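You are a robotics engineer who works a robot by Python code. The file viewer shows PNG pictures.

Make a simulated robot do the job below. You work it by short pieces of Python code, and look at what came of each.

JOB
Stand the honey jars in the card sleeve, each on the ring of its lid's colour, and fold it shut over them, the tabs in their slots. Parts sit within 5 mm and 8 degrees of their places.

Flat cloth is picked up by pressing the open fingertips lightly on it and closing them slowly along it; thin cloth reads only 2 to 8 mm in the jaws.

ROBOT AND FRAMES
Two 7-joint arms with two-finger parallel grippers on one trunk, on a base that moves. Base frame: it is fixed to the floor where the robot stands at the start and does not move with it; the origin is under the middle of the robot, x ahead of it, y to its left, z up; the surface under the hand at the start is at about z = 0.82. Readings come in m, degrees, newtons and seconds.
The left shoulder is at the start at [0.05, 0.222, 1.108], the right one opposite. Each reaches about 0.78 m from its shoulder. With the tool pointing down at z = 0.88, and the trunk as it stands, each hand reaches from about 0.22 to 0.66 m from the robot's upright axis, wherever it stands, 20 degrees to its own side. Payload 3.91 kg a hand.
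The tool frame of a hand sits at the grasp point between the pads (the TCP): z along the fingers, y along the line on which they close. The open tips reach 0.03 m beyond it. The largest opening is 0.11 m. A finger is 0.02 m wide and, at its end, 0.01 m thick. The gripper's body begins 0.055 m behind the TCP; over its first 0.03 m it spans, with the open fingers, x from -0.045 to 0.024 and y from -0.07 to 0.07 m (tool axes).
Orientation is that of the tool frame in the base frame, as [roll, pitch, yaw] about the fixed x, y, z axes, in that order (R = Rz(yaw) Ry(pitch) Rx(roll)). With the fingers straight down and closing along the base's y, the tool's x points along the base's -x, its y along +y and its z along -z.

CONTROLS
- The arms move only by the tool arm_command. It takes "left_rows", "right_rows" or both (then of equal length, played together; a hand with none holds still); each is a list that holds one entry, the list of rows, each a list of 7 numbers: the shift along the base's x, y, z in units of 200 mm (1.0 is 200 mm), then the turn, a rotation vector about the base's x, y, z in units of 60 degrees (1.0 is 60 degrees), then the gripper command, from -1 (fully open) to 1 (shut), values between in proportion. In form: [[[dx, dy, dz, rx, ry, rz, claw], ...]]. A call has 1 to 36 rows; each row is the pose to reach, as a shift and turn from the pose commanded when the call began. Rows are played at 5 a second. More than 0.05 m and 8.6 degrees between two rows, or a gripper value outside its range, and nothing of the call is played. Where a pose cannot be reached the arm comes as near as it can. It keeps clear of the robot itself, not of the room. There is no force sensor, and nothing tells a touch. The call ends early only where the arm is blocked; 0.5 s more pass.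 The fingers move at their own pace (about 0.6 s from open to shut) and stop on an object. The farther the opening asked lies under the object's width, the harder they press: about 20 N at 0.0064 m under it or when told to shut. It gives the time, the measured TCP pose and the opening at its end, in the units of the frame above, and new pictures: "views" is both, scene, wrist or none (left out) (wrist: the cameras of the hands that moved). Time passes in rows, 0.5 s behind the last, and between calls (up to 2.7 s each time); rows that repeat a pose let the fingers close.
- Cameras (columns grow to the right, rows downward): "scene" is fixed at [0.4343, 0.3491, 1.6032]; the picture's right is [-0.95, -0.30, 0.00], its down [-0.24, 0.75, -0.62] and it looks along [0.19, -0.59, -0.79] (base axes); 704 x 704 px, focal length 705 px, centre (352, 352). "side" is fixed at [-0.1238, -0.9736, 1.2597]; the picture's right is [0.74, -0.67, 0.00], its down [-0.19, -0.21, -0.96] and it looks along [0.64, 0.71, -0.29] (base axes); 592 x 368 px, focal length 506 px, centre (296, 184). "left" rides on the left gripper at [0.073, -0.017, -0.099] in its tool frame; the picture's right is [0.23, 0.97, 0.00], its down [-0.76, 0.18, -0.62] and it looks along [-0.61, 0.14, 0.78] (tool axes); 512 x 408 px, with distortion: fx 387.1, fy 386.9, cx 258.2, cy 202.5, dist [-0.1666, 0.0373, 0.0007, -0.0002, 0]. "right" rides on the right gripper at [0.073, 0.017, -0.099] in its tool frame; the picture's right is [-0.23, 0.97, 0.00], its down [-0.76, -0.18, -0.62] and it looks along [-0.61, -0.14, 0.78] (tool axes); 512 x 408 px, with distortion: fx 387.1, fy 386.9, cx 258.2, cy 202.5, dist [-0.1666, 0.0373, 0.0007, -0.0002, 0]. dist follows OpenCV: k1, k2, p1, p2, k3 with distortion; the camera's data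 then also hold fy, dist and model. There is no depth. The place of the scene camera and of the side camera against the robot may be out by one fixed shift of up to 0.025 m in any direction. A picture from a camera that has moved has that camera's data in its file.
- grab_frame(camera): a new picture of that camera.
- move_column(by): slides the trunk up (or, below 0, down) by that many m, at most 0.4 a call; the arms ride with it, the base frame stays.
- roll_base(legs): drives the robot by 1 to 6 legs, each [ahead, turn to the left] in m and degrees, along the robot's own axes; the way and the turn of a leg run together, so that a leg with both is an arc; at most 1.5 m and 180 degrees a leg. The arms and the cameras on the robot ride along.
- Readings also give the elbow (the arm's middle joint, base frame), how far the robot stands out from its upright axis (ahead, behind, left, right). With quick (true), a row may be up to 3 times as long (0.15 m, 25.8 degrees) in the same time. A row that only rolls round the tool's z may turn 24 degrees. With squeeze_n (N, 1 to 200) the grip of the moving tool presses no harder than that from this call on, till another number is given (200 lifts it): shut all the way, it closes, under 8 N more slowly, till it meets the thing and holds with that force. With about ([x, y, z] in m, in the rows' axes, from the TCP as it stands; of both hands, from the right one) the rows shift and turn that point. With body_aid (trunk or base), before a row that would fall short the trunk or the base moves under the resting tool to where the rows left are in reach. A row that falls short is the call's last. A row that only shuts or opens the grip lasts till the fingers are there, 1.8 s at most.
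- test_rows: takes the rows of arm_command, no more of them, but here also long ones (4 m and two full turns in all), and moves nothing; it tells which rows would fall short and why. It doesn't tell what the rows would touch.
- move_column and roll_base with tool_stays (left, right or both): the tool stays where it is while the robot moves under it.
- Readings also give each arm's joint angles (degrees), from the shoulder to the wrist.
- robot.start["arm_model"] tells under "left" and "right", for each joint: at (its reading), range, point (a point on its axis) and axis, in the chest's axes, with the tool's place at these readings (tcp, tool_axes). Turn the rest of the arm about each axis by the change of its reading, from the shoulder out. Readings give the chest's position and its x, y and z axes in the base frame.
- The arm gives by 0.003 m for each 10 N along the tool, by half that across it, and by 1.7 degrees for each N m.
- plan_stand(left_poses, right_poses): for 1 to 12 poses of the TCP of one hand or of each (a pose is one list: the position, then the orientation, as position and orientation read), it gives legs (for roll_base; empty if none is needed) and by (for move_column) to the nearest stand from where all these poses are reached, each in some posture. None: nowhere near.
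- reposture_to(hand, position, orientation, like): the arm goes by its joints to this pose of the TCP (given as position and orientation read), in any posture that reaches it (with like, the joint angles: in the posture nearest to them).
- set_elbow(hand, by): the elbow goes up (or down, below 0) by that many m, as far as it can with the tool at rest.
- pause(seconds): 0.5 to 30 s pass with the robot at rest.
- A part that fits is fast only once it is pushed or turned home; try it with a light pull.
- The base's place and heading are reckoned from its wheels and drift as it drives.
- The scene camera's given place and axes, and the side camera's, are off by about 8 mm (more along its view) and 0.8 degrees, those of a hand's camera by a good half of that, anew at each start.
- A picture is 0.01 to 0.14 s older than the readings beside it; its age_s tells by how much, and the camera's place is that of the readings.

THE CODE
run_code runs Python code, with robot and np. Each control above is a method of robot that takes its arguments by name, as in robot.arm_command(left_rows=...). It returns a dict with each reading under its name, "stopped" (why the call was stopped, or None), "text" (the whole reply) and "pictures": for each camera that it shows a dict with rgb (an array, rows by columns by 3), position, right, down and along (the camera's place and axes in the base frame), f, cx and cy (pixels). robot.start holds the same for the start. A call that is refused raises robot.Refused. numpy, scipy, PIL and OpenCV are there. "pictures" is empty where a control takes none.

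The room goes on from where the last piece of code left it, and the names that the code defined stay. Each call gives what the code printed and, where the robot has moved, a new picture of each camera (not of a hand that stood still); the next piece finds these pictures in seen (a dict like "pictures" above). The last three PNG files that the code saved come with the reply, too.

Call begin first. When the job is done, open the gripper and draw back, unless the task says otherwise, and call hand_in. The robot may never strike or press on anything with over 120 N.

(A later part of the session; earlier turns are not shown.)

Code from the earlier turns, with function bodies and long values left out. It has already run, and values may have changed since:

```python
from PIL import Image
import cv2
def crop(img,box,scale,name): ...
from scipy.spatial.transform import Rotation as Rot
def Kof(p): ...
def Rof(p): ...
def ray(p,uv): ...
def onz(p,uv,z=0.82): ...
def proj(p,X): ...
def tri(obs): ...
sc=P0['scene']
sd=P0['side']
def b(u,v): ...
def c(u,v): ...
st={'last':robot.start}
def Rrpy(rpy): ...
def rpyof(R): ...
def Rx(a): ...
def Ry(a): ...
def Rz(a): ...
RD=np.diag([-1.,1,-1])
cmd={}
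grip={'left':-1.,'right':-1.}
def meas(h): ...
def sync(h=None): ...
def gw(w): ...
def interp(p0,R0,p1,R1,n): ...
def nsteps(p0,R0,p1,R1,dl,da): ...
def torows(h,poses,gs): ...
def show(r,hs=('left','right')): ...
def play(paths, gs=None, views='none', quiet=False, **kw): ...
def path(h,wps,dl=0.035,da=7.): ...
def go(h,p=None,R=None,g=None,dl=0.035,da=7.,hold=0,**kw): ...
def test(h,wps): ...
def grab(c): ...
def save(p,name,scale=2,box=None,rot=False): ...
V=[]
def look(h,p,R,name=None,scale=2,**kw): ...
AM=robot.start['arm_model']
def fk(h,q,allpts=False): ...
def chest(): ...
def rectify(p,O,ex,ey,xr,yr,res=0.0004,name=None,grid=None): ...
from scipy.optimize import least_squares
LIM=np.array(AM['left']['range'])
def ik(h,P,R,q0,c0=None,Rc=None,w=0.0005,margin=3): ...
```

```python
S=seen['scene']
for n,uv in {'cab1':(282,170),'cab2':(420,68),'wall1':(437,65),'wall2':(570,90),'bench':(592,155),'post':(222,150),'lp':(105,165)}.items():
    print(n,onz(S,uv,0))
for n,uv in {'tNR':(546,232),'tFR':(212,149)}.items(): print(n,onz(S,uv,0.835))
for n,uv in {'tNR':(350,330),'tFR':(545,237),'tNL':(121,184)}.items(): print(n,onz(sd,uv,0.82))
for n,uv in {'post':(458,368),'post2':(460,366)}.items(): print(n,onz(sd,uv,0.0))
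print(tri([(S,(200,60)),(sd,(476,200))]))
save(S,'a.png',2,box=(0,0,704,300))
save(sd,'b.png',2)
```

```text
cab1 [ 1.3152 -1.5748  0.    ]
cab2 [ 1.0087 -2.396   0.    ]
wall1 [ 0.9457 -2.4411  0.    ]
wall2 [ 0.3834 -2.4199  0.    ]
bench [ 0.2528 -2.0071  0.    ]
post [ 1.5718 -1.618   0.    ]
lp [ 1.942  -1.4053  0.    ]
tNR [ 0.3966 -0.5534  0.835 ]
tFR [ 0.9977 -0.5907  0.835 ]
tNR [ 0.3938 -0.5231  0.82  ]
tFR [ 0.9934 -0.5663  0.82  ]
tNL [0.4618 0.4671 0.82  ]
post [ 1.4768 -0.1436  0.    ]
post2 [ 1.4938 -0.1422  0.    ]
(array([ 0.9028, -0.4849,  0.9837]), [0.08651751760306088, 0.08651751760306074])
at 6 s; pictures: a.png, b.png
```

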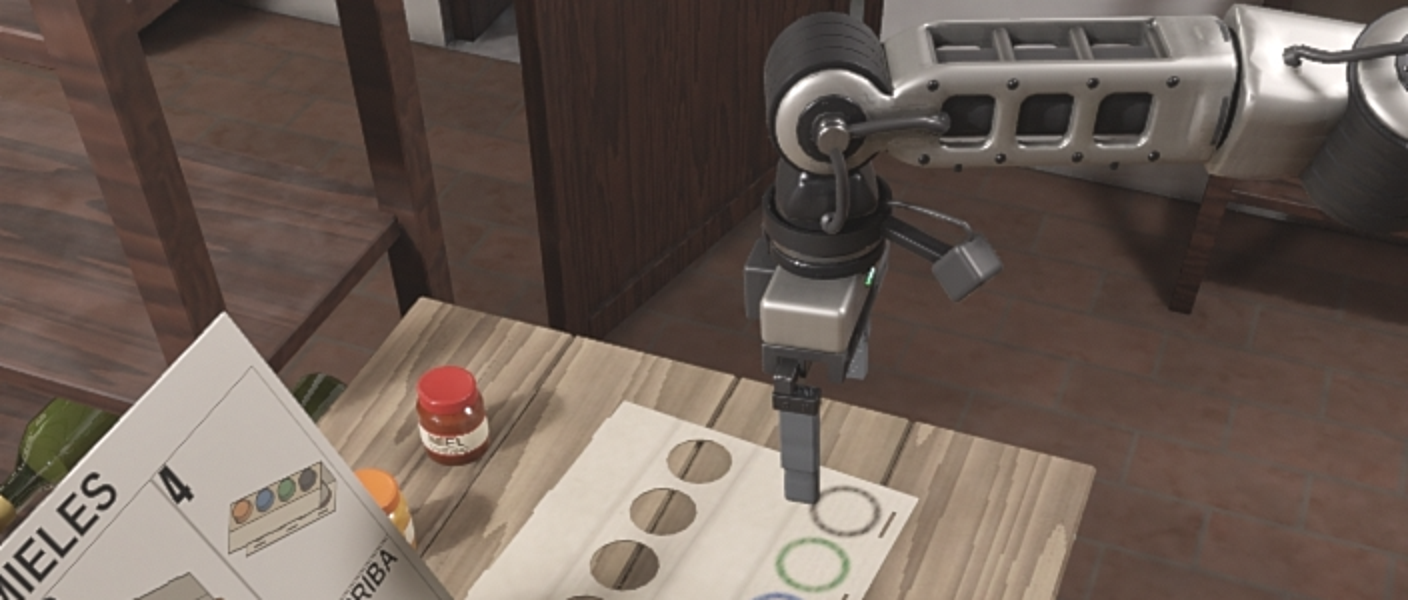

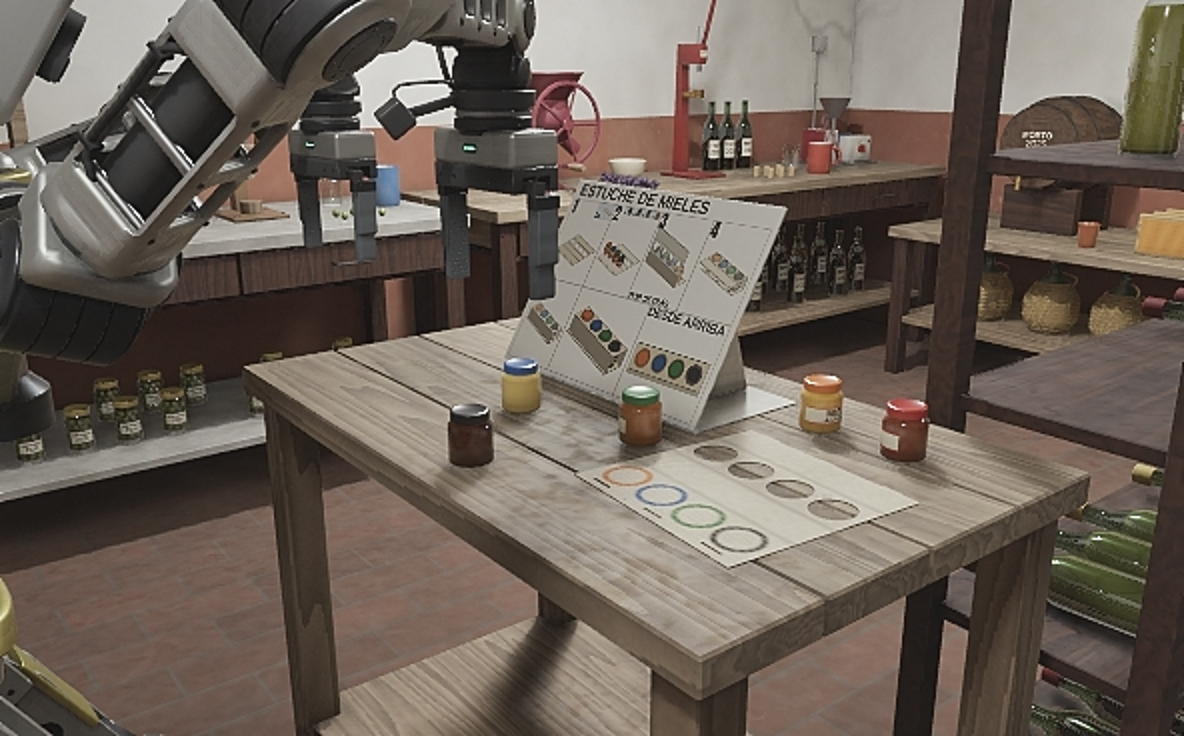

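```python
_play=play
def play(paths,gs=None,views='none',quiet=False,**kw):
    n=max(len(v) for v in paths.values())
    gs=dict(gs or {})
    for h in paths:
        paths[h]=list(paths[h])+[paths[h][-1]]*(n-len(paths[h]))
        g=gs.get(h,grip[h])
        gs[h]=[g]*n if np.isscalar(g) else list(g)+[g[-1]]*(n-len(g))
    i=0
    while i<n:
        j=min(n,i+36)
        a={h+'_rows':[torows(h,paths[h][i:j],gs[h][i:j])] for h in paths}
        if j==n and views!='none': a['views']=views
        r=robot.arm_command(**a,**kw)
        st['last']=r
        for h in paths:
            cmd[h]=paths[h][j-1]; grip[h]=gs[h][j-1]
        if r.get('stopped') or any('out of reach' in k for k in r):
            print(r['text'])
            for h in paths: sync(h)
            raise RuntimeError('move fell short or stopped')
        i=j
    if not quiet: show(r,list(paths))
    return r
def repost(h,p,R,like):
    r=robot.reposture_to(hand=h,position=[float(x) for x in p],orientation=[float(x) for x in rpyof(R)],like=[float(x) for x in like])
    st['last']=r; cmd[h]=(np.array(p,float),R); show(r,[h]); return r
go('right',(0.38,-0.30,1.10),RD)
q,e,a=ik('right',(0.38,-0.30,1.10),RD,[110,50,-85,105,-70,105,-130]);print(q,e,a)
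r=repost('right',(0.38,-0.30,1.10),RD,q); print(r['text'])
```

```text
right [0.3776, -0.2959, 1.1012] [179.8, 0.0, -179.8] w 0.1098 q [-35.2, 120.2, 57.9, 106.3, -60.9, 99.3, -138.9] err [-2.4  4.1  1.2]
[ 119.4497   63.5101  -90.6209  105.8782  -69.4098  110.7511 -133.8992] 2.228850127663587e-07 5.294543896443857e-05
right [0.379, -0.3002, 1.1001] [179.8, -0.1, -180.0] w 0.1098 q [118.6, 63.7, -89.6, 106.0, -69.5, 110.9, -133.7] err [-1.  -0.2  0.1]
t: 12.9
left_position: [0.3808, 0.2025, 1.1008]
left_orientation: [-179.9, 0.2, 180.0]
left_gripper_width: 0.1101
left_joint angles: [116.3, 49.7, -86.7, 107.7, -65.9, 106.4, -118.1]
left_elbow: [0.2364, 0.4365, 1.1995]
right_position: [0.379, -0.3002, 1.1001]
right_orientation: [179.8, -0.1, -180.0]
right_gripper_width: 0.1098
right_joint angles: [118.6, 63.7, -89.6, 106.0, -69.5, 110.9, -133.7]
right_elbow: [0.1812, -0.4802, 1.18]
trunk travel left (down, up): [-0.35, 0.132]
robot x, y, heading: [0.0011, 0.0038, -0.0]
stands out: [0.428, 0.293, 0.499, 0.542]
chest position: [0.0002, 0.0006, 1.1077]
chest axes: [[1.0, 0.0, 0.0], [0.0, 1.0, -0.0001], [0.0, 0.0001, 1.0]]
at 13 s; pictures: scene, right, side
```

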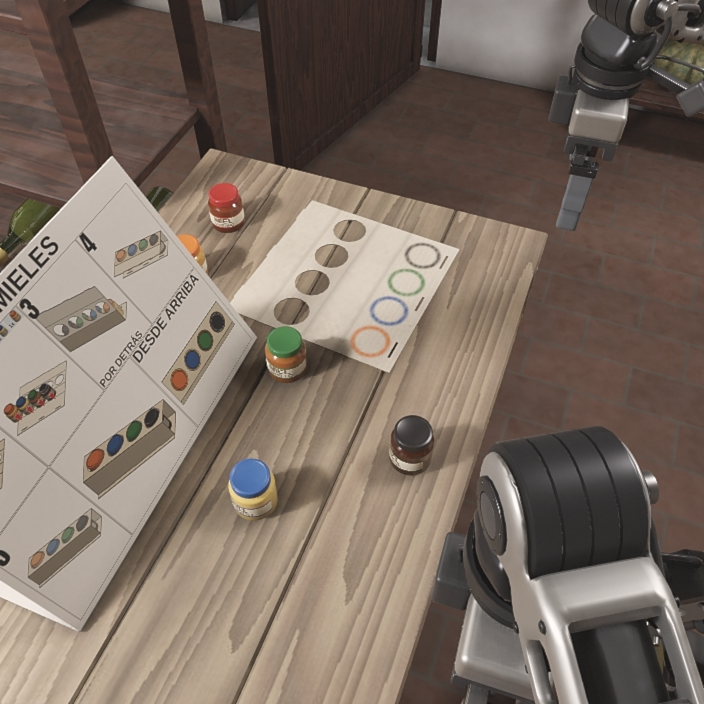

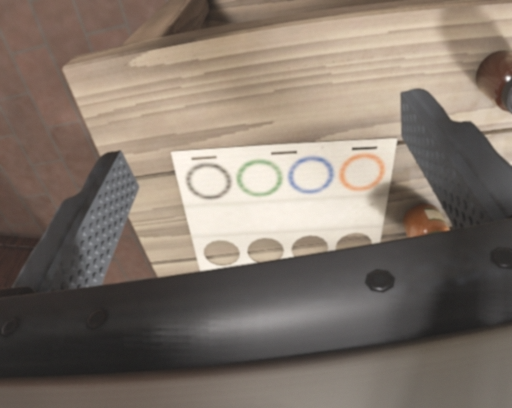

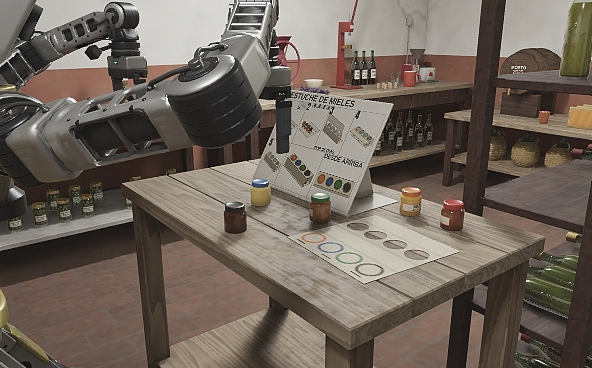

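```python
test('left',[((0.30,0.2,0.96),Ry(0)@RD),((0.24,0.2,0.94),Ry(35)@RD)])
go('left',(0.30,0.2,0.98),RD)
look('left',(0.24,0.2,0.95),Ry(35)@RD,'a.png')
print(st['last']['text'])
```

```text
every row is in reach
left [0.3003, 0.2003, 0.9782] [-179.9, 0.2, 180.0] w 0.1101 q [106.1, 61.1, -92.7, 135.7, -76.4, 92.3, -105.4] err [ 0.3  0.3 -1.8]
left [0.2396, 0.2009, 0.9465] [-179.8, -35.3, -179.8] w 0.1101 q [96.8, 57.1, -98.8, 126.6, -55.9, 97.7, -109.7] err [-0.4  0.9 -3.5]
view 2
t: 15.7
left_position: [0.2396, 0.2009, 0.9465]
left_orientation: [-179.8, -35.3, -179.8]
left_gripper_width: 0.1101
left_joint angles: [96.8, 57.1, -98.8, 126.6, -55.9, 97.7, -109.7]
left_elbow: [0.2303, 0.462, 1.1234]
right_position: [0.3791, -0.3002, 1.1]
right_orientation: [179.7, -0.1, -180.0]
right_gripper_width: 0.1098
right_joint angles: [118.4, 63.7, -89.5, 106.1, -69.6, 110.8, -133.8]
right_elbow: [0.1812, -0.4802, 1.18]
left joints allow a turn about the tool's z of: [70.0, -300.0]
trunk travel left (down, up): [-0.35, 0.132]
robot x, y, heading: [0.0011, 0.0038, -0.0]
stands out: [0.428, 0.293, 0.523, 0.543]
chest position: [0.0002, 0.0006, 1.1082]
chest axes: [[1.0, 0.0, 0.0], [0.0, 1.0, -0.0001], [0.0, 0.0001, 1.0]]
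at 16 s; pictures: scene, left, side, a.png
```

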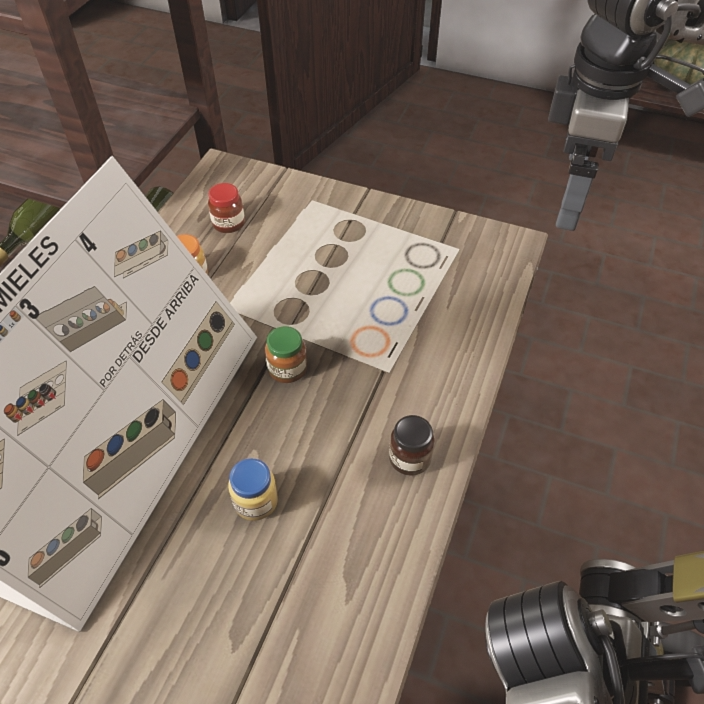

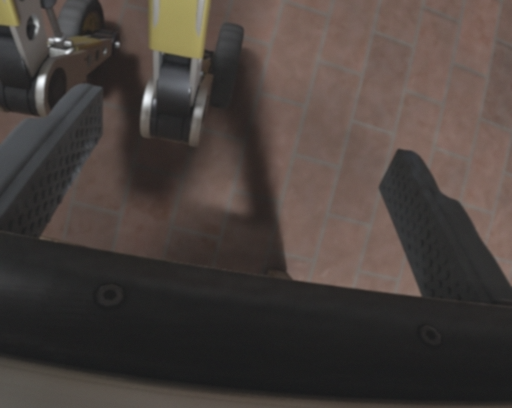

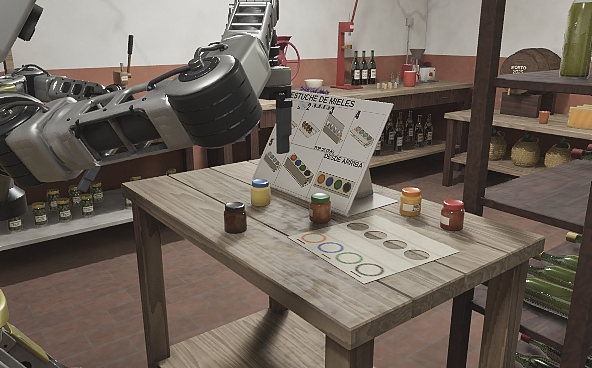

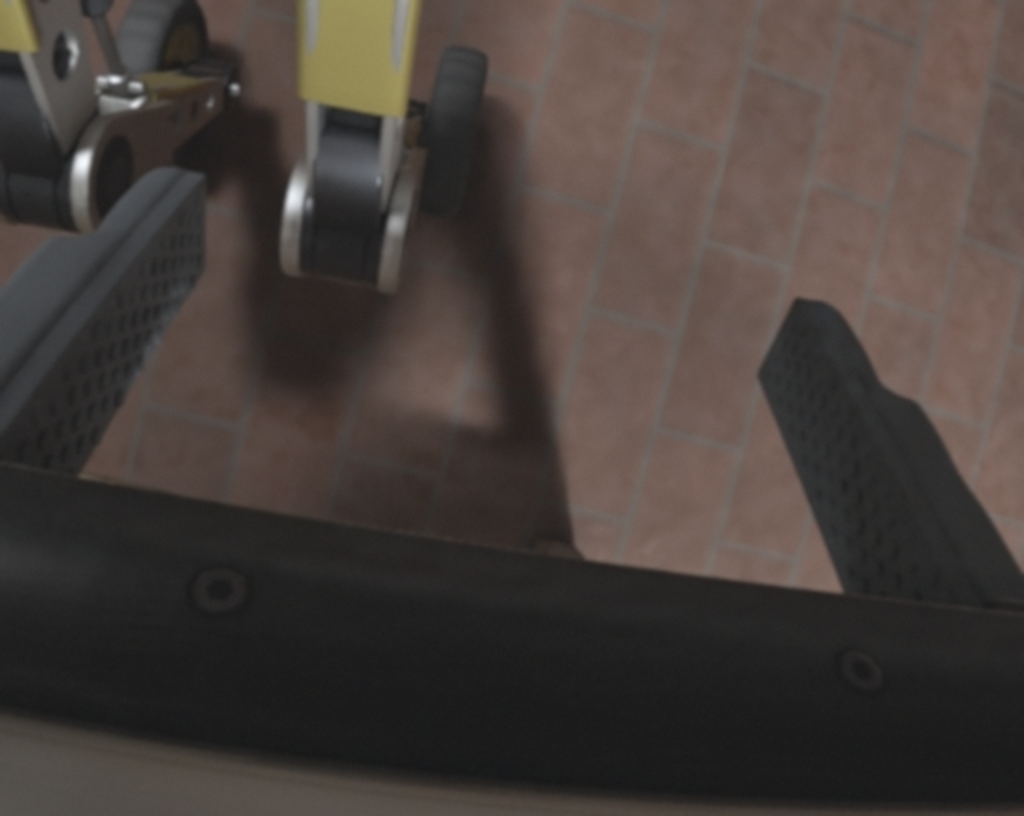

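```python
S=seen['scene']
print(tri([(S,(585,580)),(V[2],(22,108))]))
for z in (0.3,0.4,0.5): print(z,onz(V[2],(170,143),z),onz(V[2],(22,112),z),onz(S,(583,580),z))
print(onz(V[2],(228,62),0.12))
go('left',(0.30,0.2,1.0),RD)
go('left',(0.36,0.15,1.05),RD)
save(sd,'a.png',3,box=(0,180,400,368))
```

```text
(array([ 0.1635, -0.2429,  0.2631]), [0.015290551431513852, 0.015290551431513902])
0.3 [0.1872 0.0956 0.3   ] [ 0.1801 -0.2066  0.3   ] [ 0.1681 -0.2408  0.3   ]
0.4 [0.1934 0.1067 0.4   ] [ 0.1872 -0.1563  0.4   ] [ 0.1885 -0.1955  0.4   ]
0.5 [0.1997 0.1178 0.5   ] [ 0.1944 -0.106   0.5   ] [ 0.209  -0.1503  0.5   ]
[-0.0477  0.1748  0.12  ]
left [0.2993, 0.1989, 0.9984] [-179.9, 0.0, 179.8] w 0.1101 q [109.5, 60.1, -91.6, 134.4, -72.3, 94.1, -105.4] err [-0.7 -1.1 -1.6]
left [0.3583, 0.1475, 1.047] [-180.0, -0.3, 179.8] w 0.1101 q [111.5, 44.1, -88.4, 116.0, -68.4, 98.0, -106.6] err [-1.7 -2.5 -3. ]
at 18 s; pictures: scene, left, side, a.png
```

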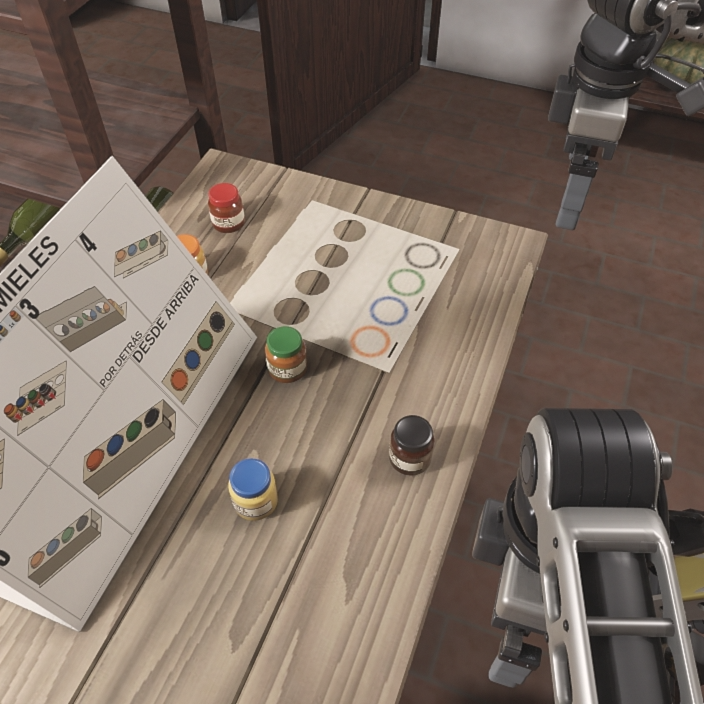

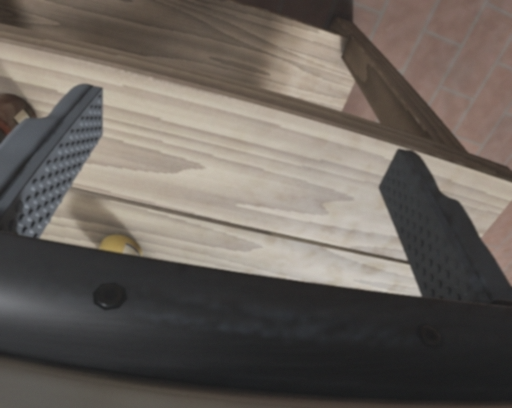

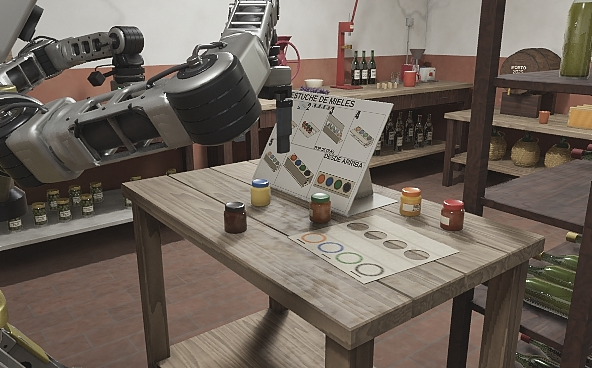

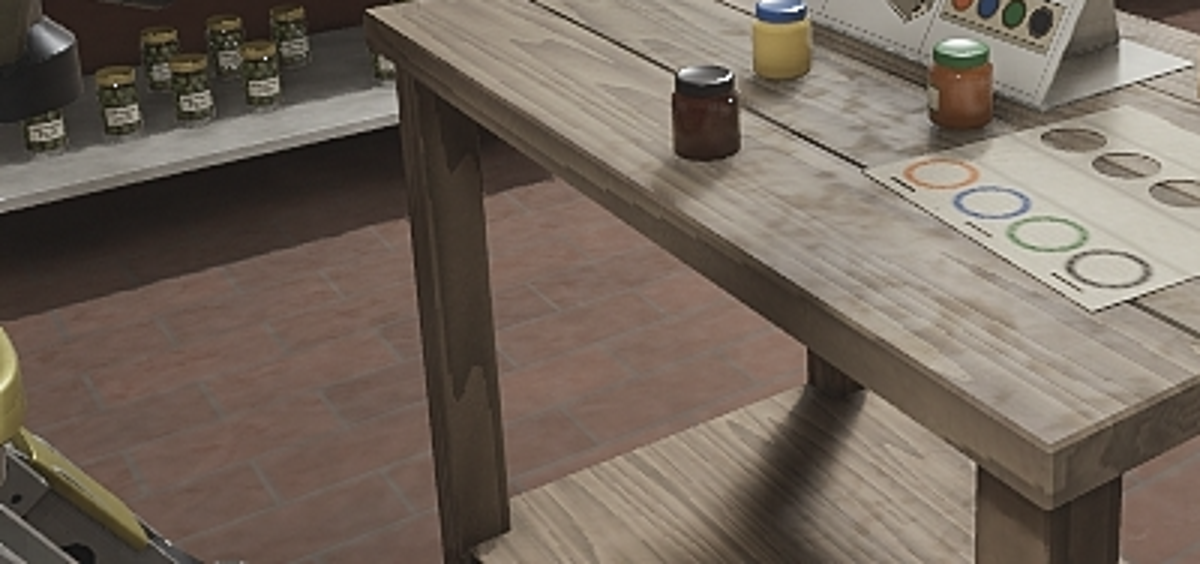

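```python
wl=[((0.28,0.38,1.0),Rz(30)@RD),((0.03,0.55,0.9),Rz(70)@RD)]
wr=[((0.28,-0.42,1.0),Rz(-30)@RD),((0.03,-0.55,0.9),Rz(-70)@RD)]
test('left',wl);test('right',wr)
r=play({'left':path('left',wl),'right':path('right',wr)})
print(r['text'])
```

```text
left hand would fall short: row 2 (row 2: joint 2 at its end (1 is at the shoulder); short by 0.062 m and 8.0 degrees; another posture of the arm reaches the last pose; with body_aid the robot looks for a place from which the rows are in reach)
right hand would fall short: row 2 (row 2: joint 2 at its end (1 is at the shoulder); short by 0.047 m and 6.0 degrees; another posture of the arm reaches the last pose; with body_aid the robot looks for a place from which the rows are in reach)
t: 21.7
left_position: [0.1305, 0.4803, 0.9384]
left_orientation: [179.9, -0.3, -126.2]
left_gripper_width: 0.1101
left_joint angles: [94.1, 136.9, -87.5, 132.6, -88.4, 96.3, -130.3]
left_elbow: [-0.1525, 0.4423, 1.0958]
right_position: [0.0695, -0.5324, 0.915]
right_orientation: [180.0, -0.2, 115.7]
right_gripper_width: 0.1098
right_joint angles: [82.0, 146.4, -90.7, 123.6, -87.2, 82.2, -138.8]
right_elbow: [-0.1853, -0.3997, 1.1443]
right hand out of reach, approached as far as the arm can: row 14 (row 14: joint 2 at its end (1 is at the shoulder); short by 0.011 m and 1.0 degrees)
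left joints allow a turn about the tool's z of: [40.0, -300.0]
right joints allow a turn about the tool's z of: [310.0, -30.0]
trunk travel left (down, up): [-0.35, 0.132]
robot x, y, heading: [0.0011, 0.0038, -0.0]
stands out: [0.293, 0.293, 0.534, 0.581]
chest position: [-0.0006, 0.0008, 1.1119]
chest axes: [[1.0, 0.0, -0.0001], [0.0, 1.0, 0.0], [0.0001, 0.0, 1.0]]
Traceback (most recent call last):
  File "code11", line 5, in <module>
    r=play({'left':path('left',wl),'right':path('right',wr)})
  File "code8", line 22, in play
    raise RuntimeError('move fell short or stopped')
RuntimeError: move fell short or stopped
at 22 s; pictures: scene, right, left, side
```

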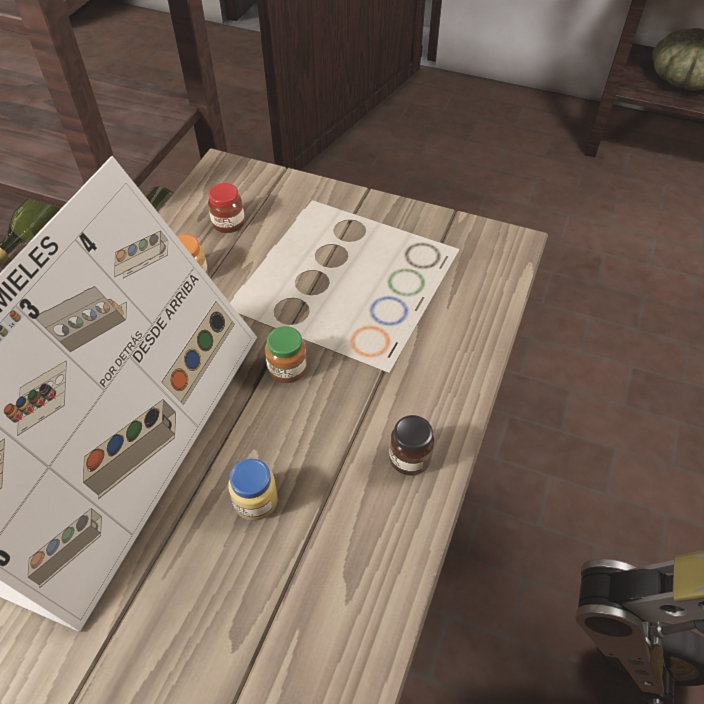

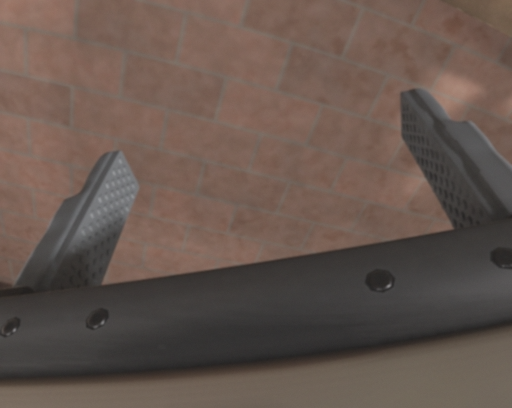

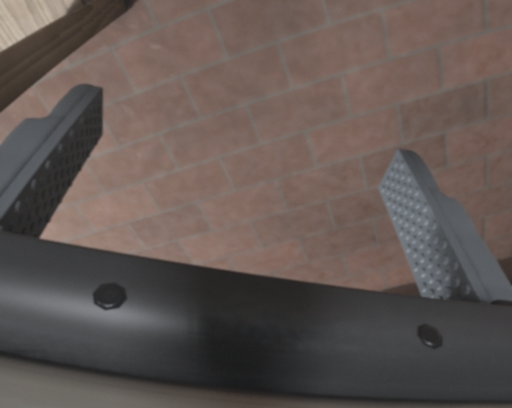

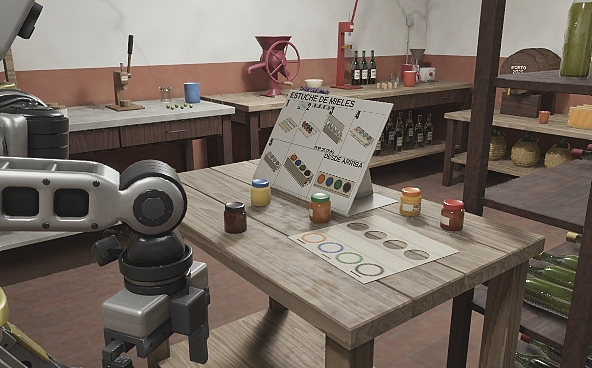

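```python
def check(paths):
    a={}
    n=max(len(v) for v in paths.values())
    idx=np.unique(np.linspace(0,n-1,min(n,36)).round().astype(int))
    for h,v in paths.items():
        v=list(v)+[v[-1]]*(n-len(v))
        a[h+'_rows']=[torows(h,[v[i] for i in idx],[grip[h]]*len(idx))]
    r=robot.test_rows(**a)
    if 'every row is in reach' not in r['text']:
        print(r['text']); raise RuntimeError('would fall short; nothing moved')
def go(h,p=None,R=None,g=None,dl=0.035,da=7.,hold=0,chk=True,**kw):
    P=path(h,[(p,R)],dl,da)
    if chk: check({h:P})
    P+=[P[-1]]*hold
    return play({h:P},None if g is None else {h:g},**kw)
def gos(h,wps,g=None,dl=0.035,da=7.,hold=0,**kw):
    P=path(h,wps,dl,da); check({h:P}); P+=[P[-1]]*hold
    return play({h:P},None if g is None else {h:g},**kw)
gos('left',[((0.25,0.38,1.0),Rz(30)@RD),((0.30,0.28,1.03),Rz(10)@RD)])
gos('right',[((0.25,-0.42,1.0),Rz(-30)@RD),((0.33,-0.33,1.05),Rz(-30)@RD)])
r=robot.roll_base(legs=[[0.085,0],[0,35]]); st['last']=r; sync(); print(r['text'])
```

```text
left [0.3007, 0.2813, 1.0302] [179.8, -0.2, -169.6] w 0.1101 q [92.7, 74.3, -66.6, 130.5, -71.8, 109.2, -110.2] err [0.7 1.3 0.2]
right [0.3282, -0.3294, 1.0513] [-179.9, 0.4, 150.3] w 0.1098 q [84.3, 75.8, -55.9, 120.7, -76.1, 115.1, -102.8] err [-1.8  0.6  1.3]
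t: 29.8
left_position: [0.1781, 0.4011, 1.0315]
left_orientation: [179.9, 0.1, -136.1]
left_gripper_width: 0.1101
left_joint angles: [94.0, 74.8, -68.6, 130.9, -72.2, 108.0, -110.5]
left_elbow: [-0.0758, 0.4996, 1.1235]
right_position: [0.5389, -0.0935, 1.0494]
right_orientation: [-179.7, 0.3, -176.1]
right_gripper_width: 0.1098
right_joint angles: [84.3, 75.9, -55.8, 120.8, -76.1, 115.2, -102.8]
right_elbow: [0.4778, -0.347, 1.1133]
trunk travel left (down, up): [-0.354, 0.129]
robot x, y, heading: [0.0791, -0.0002, 33.4]
stands out: [0.377, 0.293, 0.57, 0.574]
chest position: [0.0822, 0.0005, 1.1105]
chest axes: [[0.8335, 0.5526, 0.0], [-0.5526, 0.8335, 0.0001], [0.0001, -0.0001, 1.0]]
at 30 s; pictures: scene, right, left, side
```

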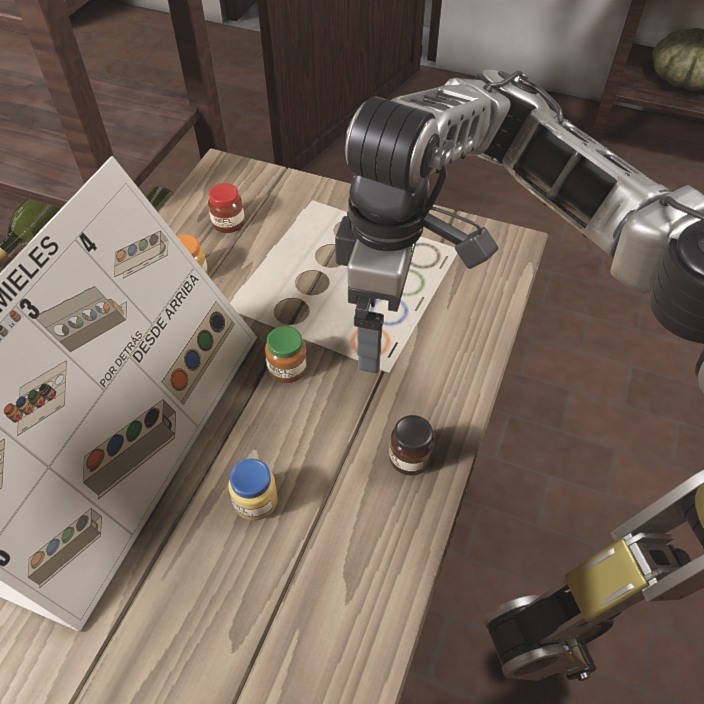

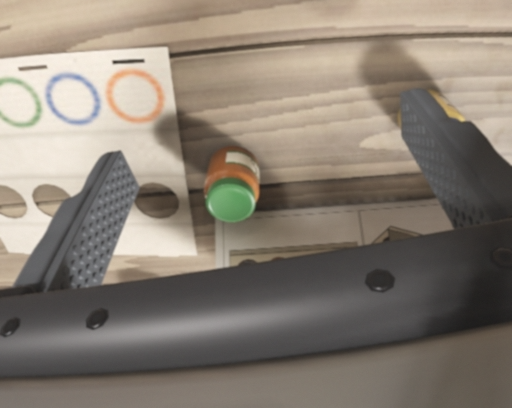

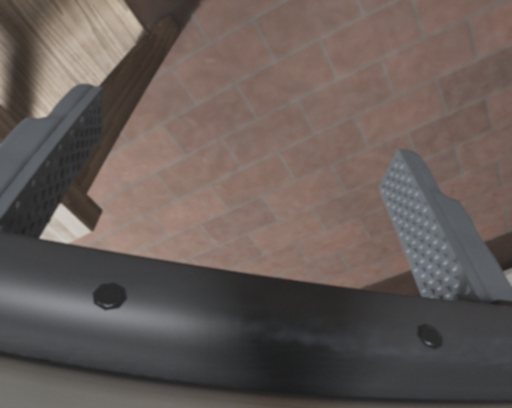

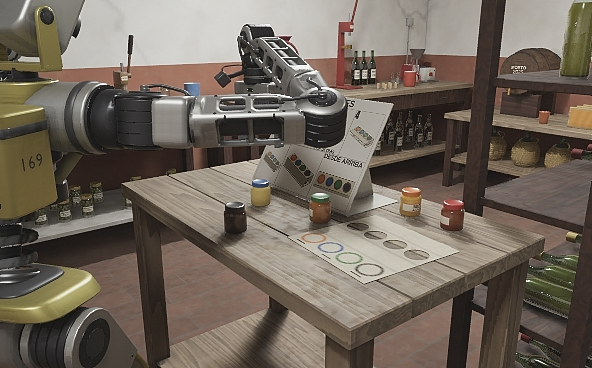

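```python
def tl(yaw,pitch=0): return Rz(yaw)@Ry(pitch)@RD
n0=len(V)
for i,(p,R) in enumerate([((0.53,-0.31,1.0),tl(-9,0)),((0.55,-0.31,0.93),tl(-9,5)),((0.62,-0.34,0.98),tl(-9,12)),((0.57,-0.30,0.98),tl(-50,5)),((0.62,-0.29,0.98),tl(-99,0)),((0.57,-0.27,0.93),tl(-99,0)),((0.66,-0.32,0.97),tl(-140,5))]):
    look('right',p,R)
def sheet(pics,name,cols=3,h=300,scale=1):
    ims=[p['rgb'][:h] for p in pics]
    while len(ims)%cols: ims.append(np.zeros_like(ims[0]))
    im=np.vstack([np.hstack(ims[i:i+cols]) for i in range(0,len(ims),cols)])
    save(im,name,scale)
sheet(V[n0:],'a.png')
```

```text
right [0.5287, -0.3103, 0.999] [180.0, -0.2, 171.0] w 0.1098 q [80.1, 121.1, -69.1, 119.4, -79.3, 98.3, -137.4] err [-1.3 -0.3 -1. ]
view 3
right [0.5504, -0.3097, 0.9303] [179.9, -5.0, 171.0] w 0.1098 q [76.2, 115.3, -79.4, 113.1, -82.0, 89.7, -139.3] err [0.4 0.3 0.3]
view 4
right [0.6219, -0.3411, 0.9838] [179.7, -11.8, 170.9] w 0.1098 q [75.1, 100.3, -67.1, 85.1, -81.9, 108.7, -150.4] err [ 1.9 -1.1  3.8]
view 5
right [0.5704, -0.2967, 0.9839] [179.9, -4.8, 129.7] w 0.1098 q [77.6, 112.5, -70.4, 109.4, -78.1, 96.6, -97.5] err [0.4 3.3 3.9]
view 6
right [0.6194, -0.2883, 0.9809] [-179.9, -0.2, 80.8] w 0.1098 q [73.1, 103.5, -65.1, 101.7, -84.3, 97.3, -47.8] err [-0.6  1.7  0.9]
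view 7
right [0.5701, -0.2729, 0.9315] [180.0, -0.2, 80.8] w 0.1098 q [72.2, 111.0, -75.0, 116.3, -85.0, 85.6, -41.4] err [ 0.1 -2.9  1.5]
view 8
right [0.6591, -0.3193, 0.9711] [-179.9, -5.1, 39.9] w 0.1098 q [71.5, 102.3, -66.4, 91.0, -84.5, 90.6, -16.6] err [-0.9  0.7  1.1]
view 9
at 41 s; pictures: scene, right, side, a.png
```

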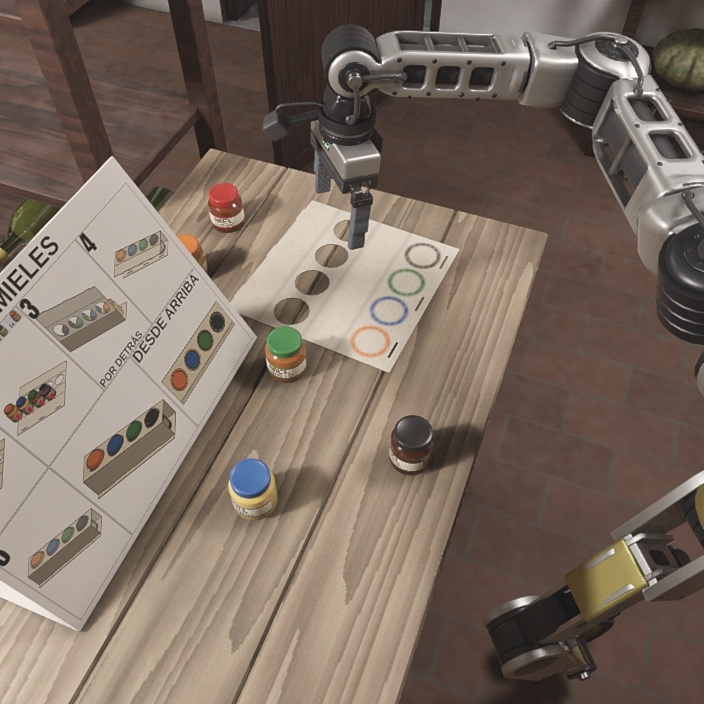

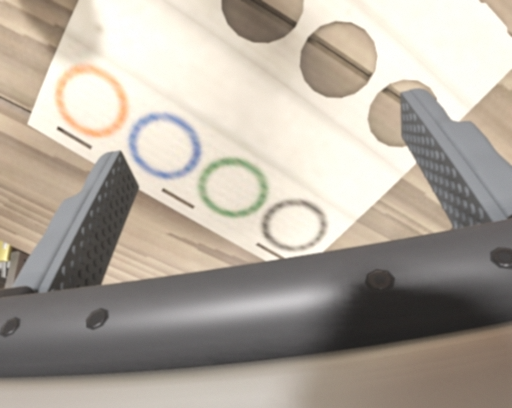

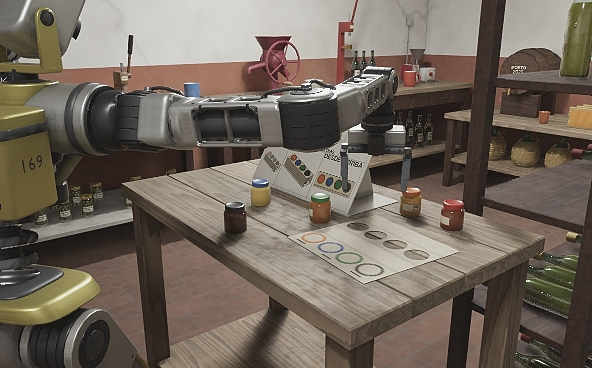

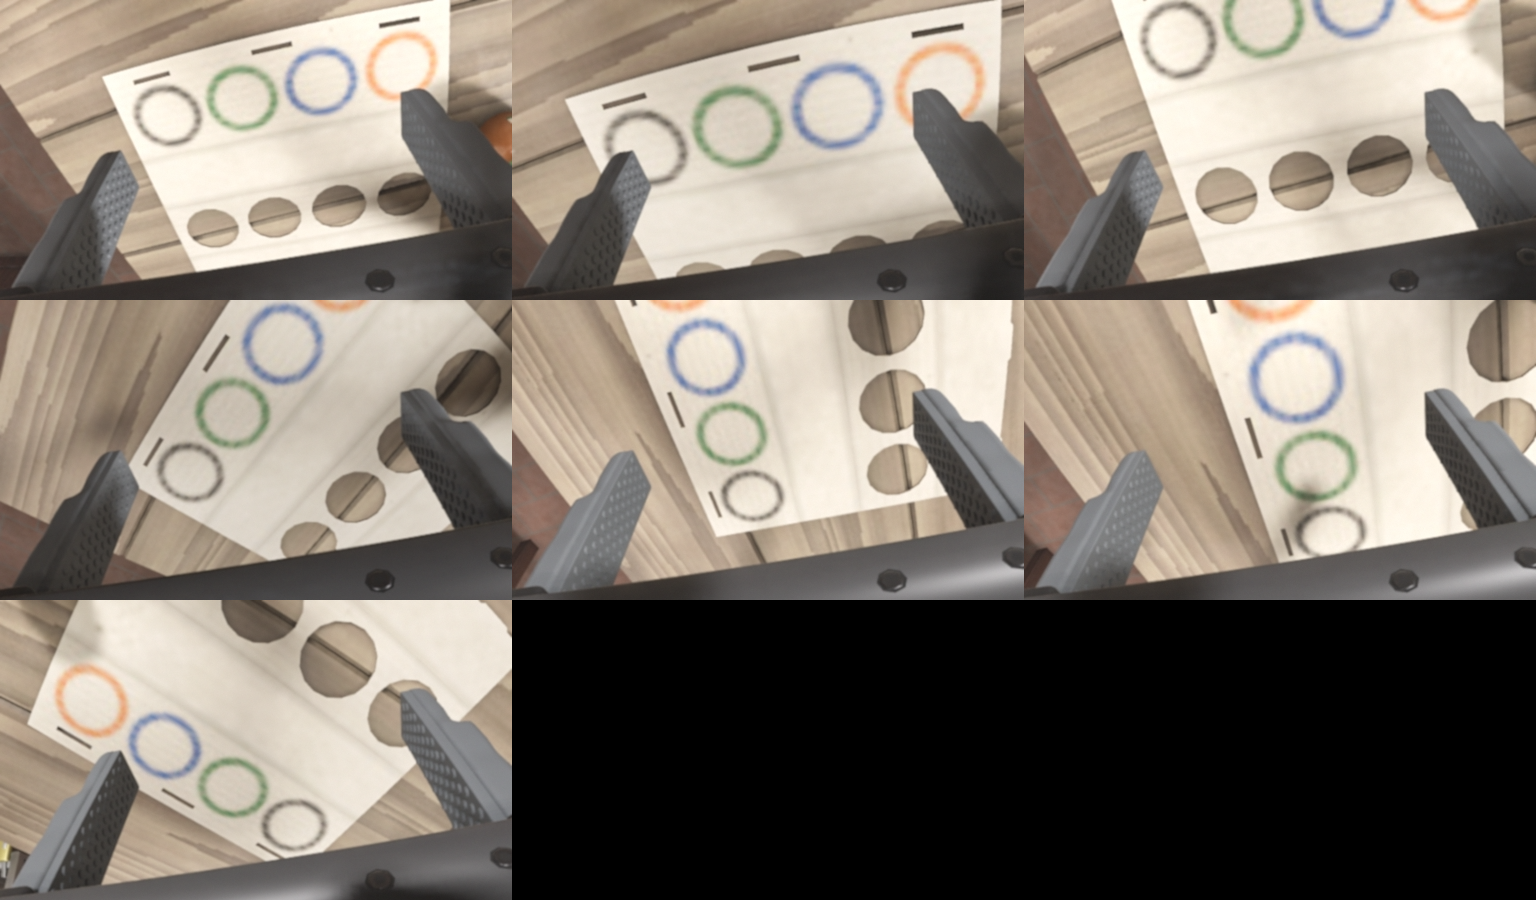

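```python
from scipy.ndimage import map_coordinates, gaussian_filter
CAL={'right':np.zeros(6),'left':np.zeros(6)}
def cal(p,d=None):
    d=CAL[p['hand']] if d is None else d
    R=Rof(p); q=dict(p)
    q['position']=np.array(p['position'])+R@d[:3]
    R2=R@Rot.from_rotvec(d[3:6]).as_matrix()
    u,_,vt=np.linalg.svd(R2); R2=u@vt
    q['right'],q['down'],q['along']=R2.T
    return q
MASK={}
m=np.ones((408,512),np.uint8)
cv2.fillPoly(m,[np.array([(0,283),(15,280),(58,195),(78,188),(100,148),(125,145),(144,188),(110,280),(448,226),(396,138),(396,88),(430,83),(455,113),(478,117),(512,160),(512,408),(0,408)])],0)
MASK['right']=m
m=np.ones((408,512),np.uint8)
cv2.fillPoly(m,[np.array([(0,135),(22,113),(50,110),(78,80),(108,83),(108,140),(48,233),(413,288),(374,188),(393,144),(420,146),(445,190),(465,197),(512,275),(512,408),(0,408)])],0)
MASK['left']=m
def samp(p,X,ch=None):
    uv=proj(p,X)
    img=p['rgb'].astype(float)
    v=np.stack([map_coordinates(img[:,:,k],[uv[:,1],uv[:,0]],order=1) for k in range(3)],1)
    H,W=img.shape[:2]
    ok=(uv[:,0]>1)&(uv[:,0]<W-2)&(uv[:,1]>1)&(uv[:,1]<H-2)
    mk=p.get('mask',MASK.get(p.get('hand')))
    if mk is not None:
        ok&=mk[np.clip(uv[:,1].round().astype(int),0,H-1),np.clip(uv[:,0].round().astype(int),0,W-1)]>0
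    return v,ok
def fitcirc(P):
    w=np.ones(len(P),bool)
    for it in range(5):
        A=np.c_[2*P[w],np.ones(w.sum())];x=np.linalg.lstsq(A,(P[w]**2).sum(1),rcond=None)[0]
        c=x[:2];r=np.sqrt(x[2]+c@c);e=np.linalg.norm(P-c,axis=1)-r
        w=np.abs(e)<max(0.0004,2.5*1.48*np.median(np.abs(e)))
    return c,r,e[w].std(),w.sum()
def findcirc(p,c,z,kind,r0,span=0.007,n=72,minn=50):
    c=np.array(c[:2],float)
    for it in range(3):
        an=np.arange(n)*2*np.pi/n; rs=np.arange(r0-span,r0+span,0.0002)
        D=np.c_[np.cos(an),np.sin(an)]
        XY=c+D[:,None,:]*rs[None,:,None]
        v,ok=samp(p,np.c_[XY.reshape(-1,2),np.full(n*len(rs),z)])
        g=v.min(1).reshape(n,-1); ok=ok.reshape(n,-1).all(1)
        P=[]
        for i in np.where(ok)[0]:
            pr=gaussian_filter(g[i],3)
            if kind=='ring':
                d=np.clip((pr.max()+pr.min())/2-pr,0,None)
                if pr.max()-pr.min()<15: continue
                r=(d*rs).sum()/d.sum()
            else:
                d=np.gradient(pr); k=d.argmax()
                if d[k]<0.5: continue
                d2=np.clip(d-0.5*d[k],0,None); d2[np.abs(np.arange(len(rs))-k)>12]=0; r=(d2*rs).sum()/d2.sum()
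            P.append(c+D[i]*r)
        if len(P)<minn: return None
        c,r,e,k=fitcirc(np.array(P))
    return np.r_[c,z],r,e,k
# card frame: origin at middle of the ring row, u along row (to orange), v across (to holes)
CARD=dict(o=np.array([0.5685,-0.3105,0.82]),a=-9.)
def cw(u,v,w=0,C=None):
    C=C or CARD; R=Rz(C['a']); return C['o']+R@np.array([v,u,w])
for i in range(n0,len(V)):
    p=cal(V[i]); print(i,end=' ')
    f=findcirc(p,cw(-0.0305,0),0.82,'ring',0.0245,0.010)
    print(f)
```

```text
3 (array([ 0.5662, -0.3387,  0.82  ]), np.float64(0.024038279731436282), np.float64(0.00019587024364696185), np.int64(71))
4 (array([ 0.5646, -0.3375,  0.82  ]), np.float64(0.02386571685090509), np.float64(0.00020440226986037185), np.int64(71))
5 None
6 (array([ 0.566 , -0.3377,  0.82  ]), np.float64(0.024056081795270173), np.float64(0.00019417444195241992), np.int64(71))
7 (array([ 0.567 , -0.3378,  0.82  ]), np.float64(0.02412801804069401), np.float64(0.00019671048894782857), np.int64(71))
8 (array([ 0.5666, -0.338 ,  0.82  ]), np.float64(0.02403437150024374), np.float64(0.00019035745788315212), np.int64(72))
9 (array([ 0.5701, -0.338 ,  0.82  ]), np.float64(0.023996840320433723), np.float64(0.0001953565961891019), np.int64(71))
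at 41 s; pictures: none, as the robot has not moved
```

```python
CARD=dict(o=np.array([0.5712,-0.3078,0.82]),a=-9.)
GEO=dict(pitch=0.061,hv=0.122)
def feats():
    F={}
    for k in range(4):
        F['r%d'%k]=((k-1.5)*GEO['pitch'],0,'ring',0.0241)
        F['h%d'%k]=((k-1.5)*GEO['pitch'],GEO['hv'],'hole',0.025)
    return F
def detect(pics,C=None,only=None,span=0.007):
    obs=[]
    for p0 in pics:
        p=cal(p0)
        for k,(u,v,kind,r0) in feats().items():
            if only and k not in only: continue
            c=cw(u,v,0,C)
            f=findcirc(p,c,c[2],kind,r0,span)
            if f is None or f[2]>0.0005 or abs(f[1]-r0)>0.0015 or f[3]<45: continue
            obs.append((p0,k,proj(p,f[0])[0],f[1]))
    return obs
obs=detect(V[n0:]); print(len(obs))
def ba(obs,h):
    pics=[];[pics.append(o[0]) for o in obs if not any(o[0] is q for q in pics)]
    idx=[[o[0] is q for q in pics].index(True) for o in obs]
    def f(x):
        C=dict(o=x[6:9],a=x[9]); r=[]
        for (p0,k,uv,_),i in zip(obs,idx):
            p=cal(cal(p0,x[:6]),x[13+6*i:19+6*i])
            X=cw((int(k[1])-1.5)*x[10],0 if k[0]=='r' else x[11],0 if k[0]=='r' else x[12],C)
            r+=list((proj(p,X)[0]-uv)/0.25)
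        r+=list(x[:3]/0.005)+list(x[3:6]/0.009)
        for i in range(len(pics)): r+=list(x[13+6*i:16+6*i]/0.0005)+list(x[16+6*i:19+6*i]/0.002)
        return np.array(r)
    x0=np.r_[CAL[h],CARD['o'],CARD['a'],GEO['pitch'],GEO['hv'],0,np.zeros(6*len(pics))]
    s_=least_squares(f,x0,x_scale='jac')
    cov=np.linalg.inv(s_.jac.T@s_.jac)
    print('rms',np.sqrt((s_.fun[:2*len(obs)]**2).mean())*0.25)
    print(s_.x[:13]);print(np.sqrt(np.diag(cov))[:13]);print(s_.x[13:].reshape(-1,6)*1000)
    return s_.x
x=ba(obs,'right')
print([ (o[1],round(o[3]*1000,1)) for o in obs])
```

```text
30
rms 0.0966382448538417
[-0.0001  0.0033 -0.0056 -0.0022  0.0013 -0.0028  0.5715 -0.3086  0.8232 -8.7391  0.0617  0.1239  0.0007]
[0.001  0.002  0.0034 0.0021 0.0043 0.0054 0.0004 0.0004 0.0032 0.3697 0.0004 0.0009 0.0003]
[[-0.1165 -0.1959 -0.4924  0.237   0.0184  1.1251]
 [-0.2145  0.4676 -0.1067 -1.6304 -0.8755  0.0542]
 [ 0.0578  0.0147  0.152   0.2406  0.5545 -0.5845]
 [ 0.1168  0.0142 -0.1045  0.0551  0.296  -0.2966]
 [ 0.3183 -0.1924  0.4706  0.8675  0.6243  0.5299]
 [ 0.1113 -0.3781 -0.1154  1.455   0.2238  0.2949]
 [-0.2744  0.3036  0.14   -1.3344 -0.7785 -1.2604]]
[('r0', np.float64(24.0)), ('h0', np.float64(25.2)), ('r1', np.float64(24.0)), ('h1', np.float64(25.1)), ('r2', np.float64(24.0)), ('h2', np.float64(25.2)), ('r3', np.float64(24.1)), ('h3', np.float64(25.1)), ('r1', np.float64(23.9)), ('r2', np.float64(23.9)), ('r0', np.float64(24.2)), ('h0', np.float64(25.2)), ('h1', np.float64(25.2)), ('h2', np.float64(25.3)), ('r0', np.float64(24.0)), ('r1', np.float64(24.1)), ('h1', np.float64(25.2)), ('r2', np.float64(24.1)), ('r0', np.float64(24.1)), ('h0', np.float64(25.2)), ('r1', np.float64(24.1)), ('h1', np.float64(25.2)), ('r2', np.float64(24.1)), ('r1', np.float64(24.0)), ('r2',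 np.float64(24.0)), ('r0', np.float64(24.0)), ('r1', np.float64(24.0)), ('h1', np.float64(25.2)), ('r2', np.float64(23.9)), ('r3', np.float64(24.0))]
at 41 s; pictures: none, as the robot has not moved
```

```python
CAL['right']=x[:6].copy(); CARD=dict(o=x[6:9].copy(),a=x[9]); GEO=dict(pitch=x[10],hv=x[11])
def look(h,p,R,name=None,scale=2,**kw):
    r=go(h,p,R,hold=3,**kw)
    return snap(h,name,scale)
def snap(h,name=None,scale=2):
    pic=grab(h); pic['tcp']=meas(h); pic['hand']=h; pic['cmd']=cmd[h]; pic['base']=st['last']['robot x, y, heading']; pic['w']=st['last'][h+'_gripper_width']
    V.append(pic)
    if name: save(pic,name,scale)
    print('view',len(V)-1)
    return pic
n1=len(V)
for p,R in [((0.58,-0.32,0.93),tl(-99,22)),((0.57,-0.22,0.93),tl(-99,-20)),((0.60,-0.30,0.93),Ry(-28)@tl(-99,8)),((0.50,-0.31,0.92),tl(-9,-15)),((0.57,-0.31,0.93),tl(-9,22))]:
    try: look('right',p,R)
    except RuntimeError as e: print(e)
sheet(V[n1:],'a.png')
p=V[-1];P,R=p['tcp']
for d in (np.zeros(6),CAL['right']):
    print(proj(cal(p,d),[P+R@np.array([sx*0.01,sy*0.055,0.03]) for sy in (-1,1) for sx in (1,-1)]))
save(p,'b.png',8,box=(80,130,160,210));save(p,'c.png',8,box=(380,75,460,155))
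```

```text
right [0.579, -0.3204, 0.9313] [179.6, -21.9, 80.8] w 0.1098 q [81.7, 120.3, -86.6, 103.2, -66.6, 76.1, -67.6] err [-1.  -0.4  1.3]
view 10
right [0.5708, -0.2199, 0.9302] [179.8, 19.8, 80.8] w 0.1098 q [67.7, 91.4, -68.2, 118.7, -96.9, 107.8, -20.9] err [0.8 0.1 0.2]
view 11
right [0.5997, -0.3006, 0.9311] [151.3, -11.4, 85.9] w 0.1098 q [79.3, 126.8, -89.8, 123.8, -99.0, 50.0, -48.3] err [-0.3 -0.6  1.1]
view 12
right [0.501, -0.3087, 0.922] [179.8, 14.9, 171.1] w 0.1098 q [68.7, 135.6, -84.6, 137.1, -98.2, 62.0, -131.2] err [1.  1.3 2. ]
view 13
right [0.5699, -0.3097, 0.9315] [179.7, -22.0, 171.0] w 0.1098 q [59.8, 103.9, -69.0, 94.8, -71.2, 99.2, -145.7] err [-0.1  0.3  1.5]
view 14
[[115.4828 155.2228]
 [135.6778 194.2165]
 [398.8347  96.0851]
 [400.0531 143.2786]]
[[120.4214 147.5181]
 [139.4815 185.6974]
 [393.3864  90.9248]
 [394.86   136.6843]]
at 52 s; pictures: scene, right, side, a.png, b.png, c.png
```

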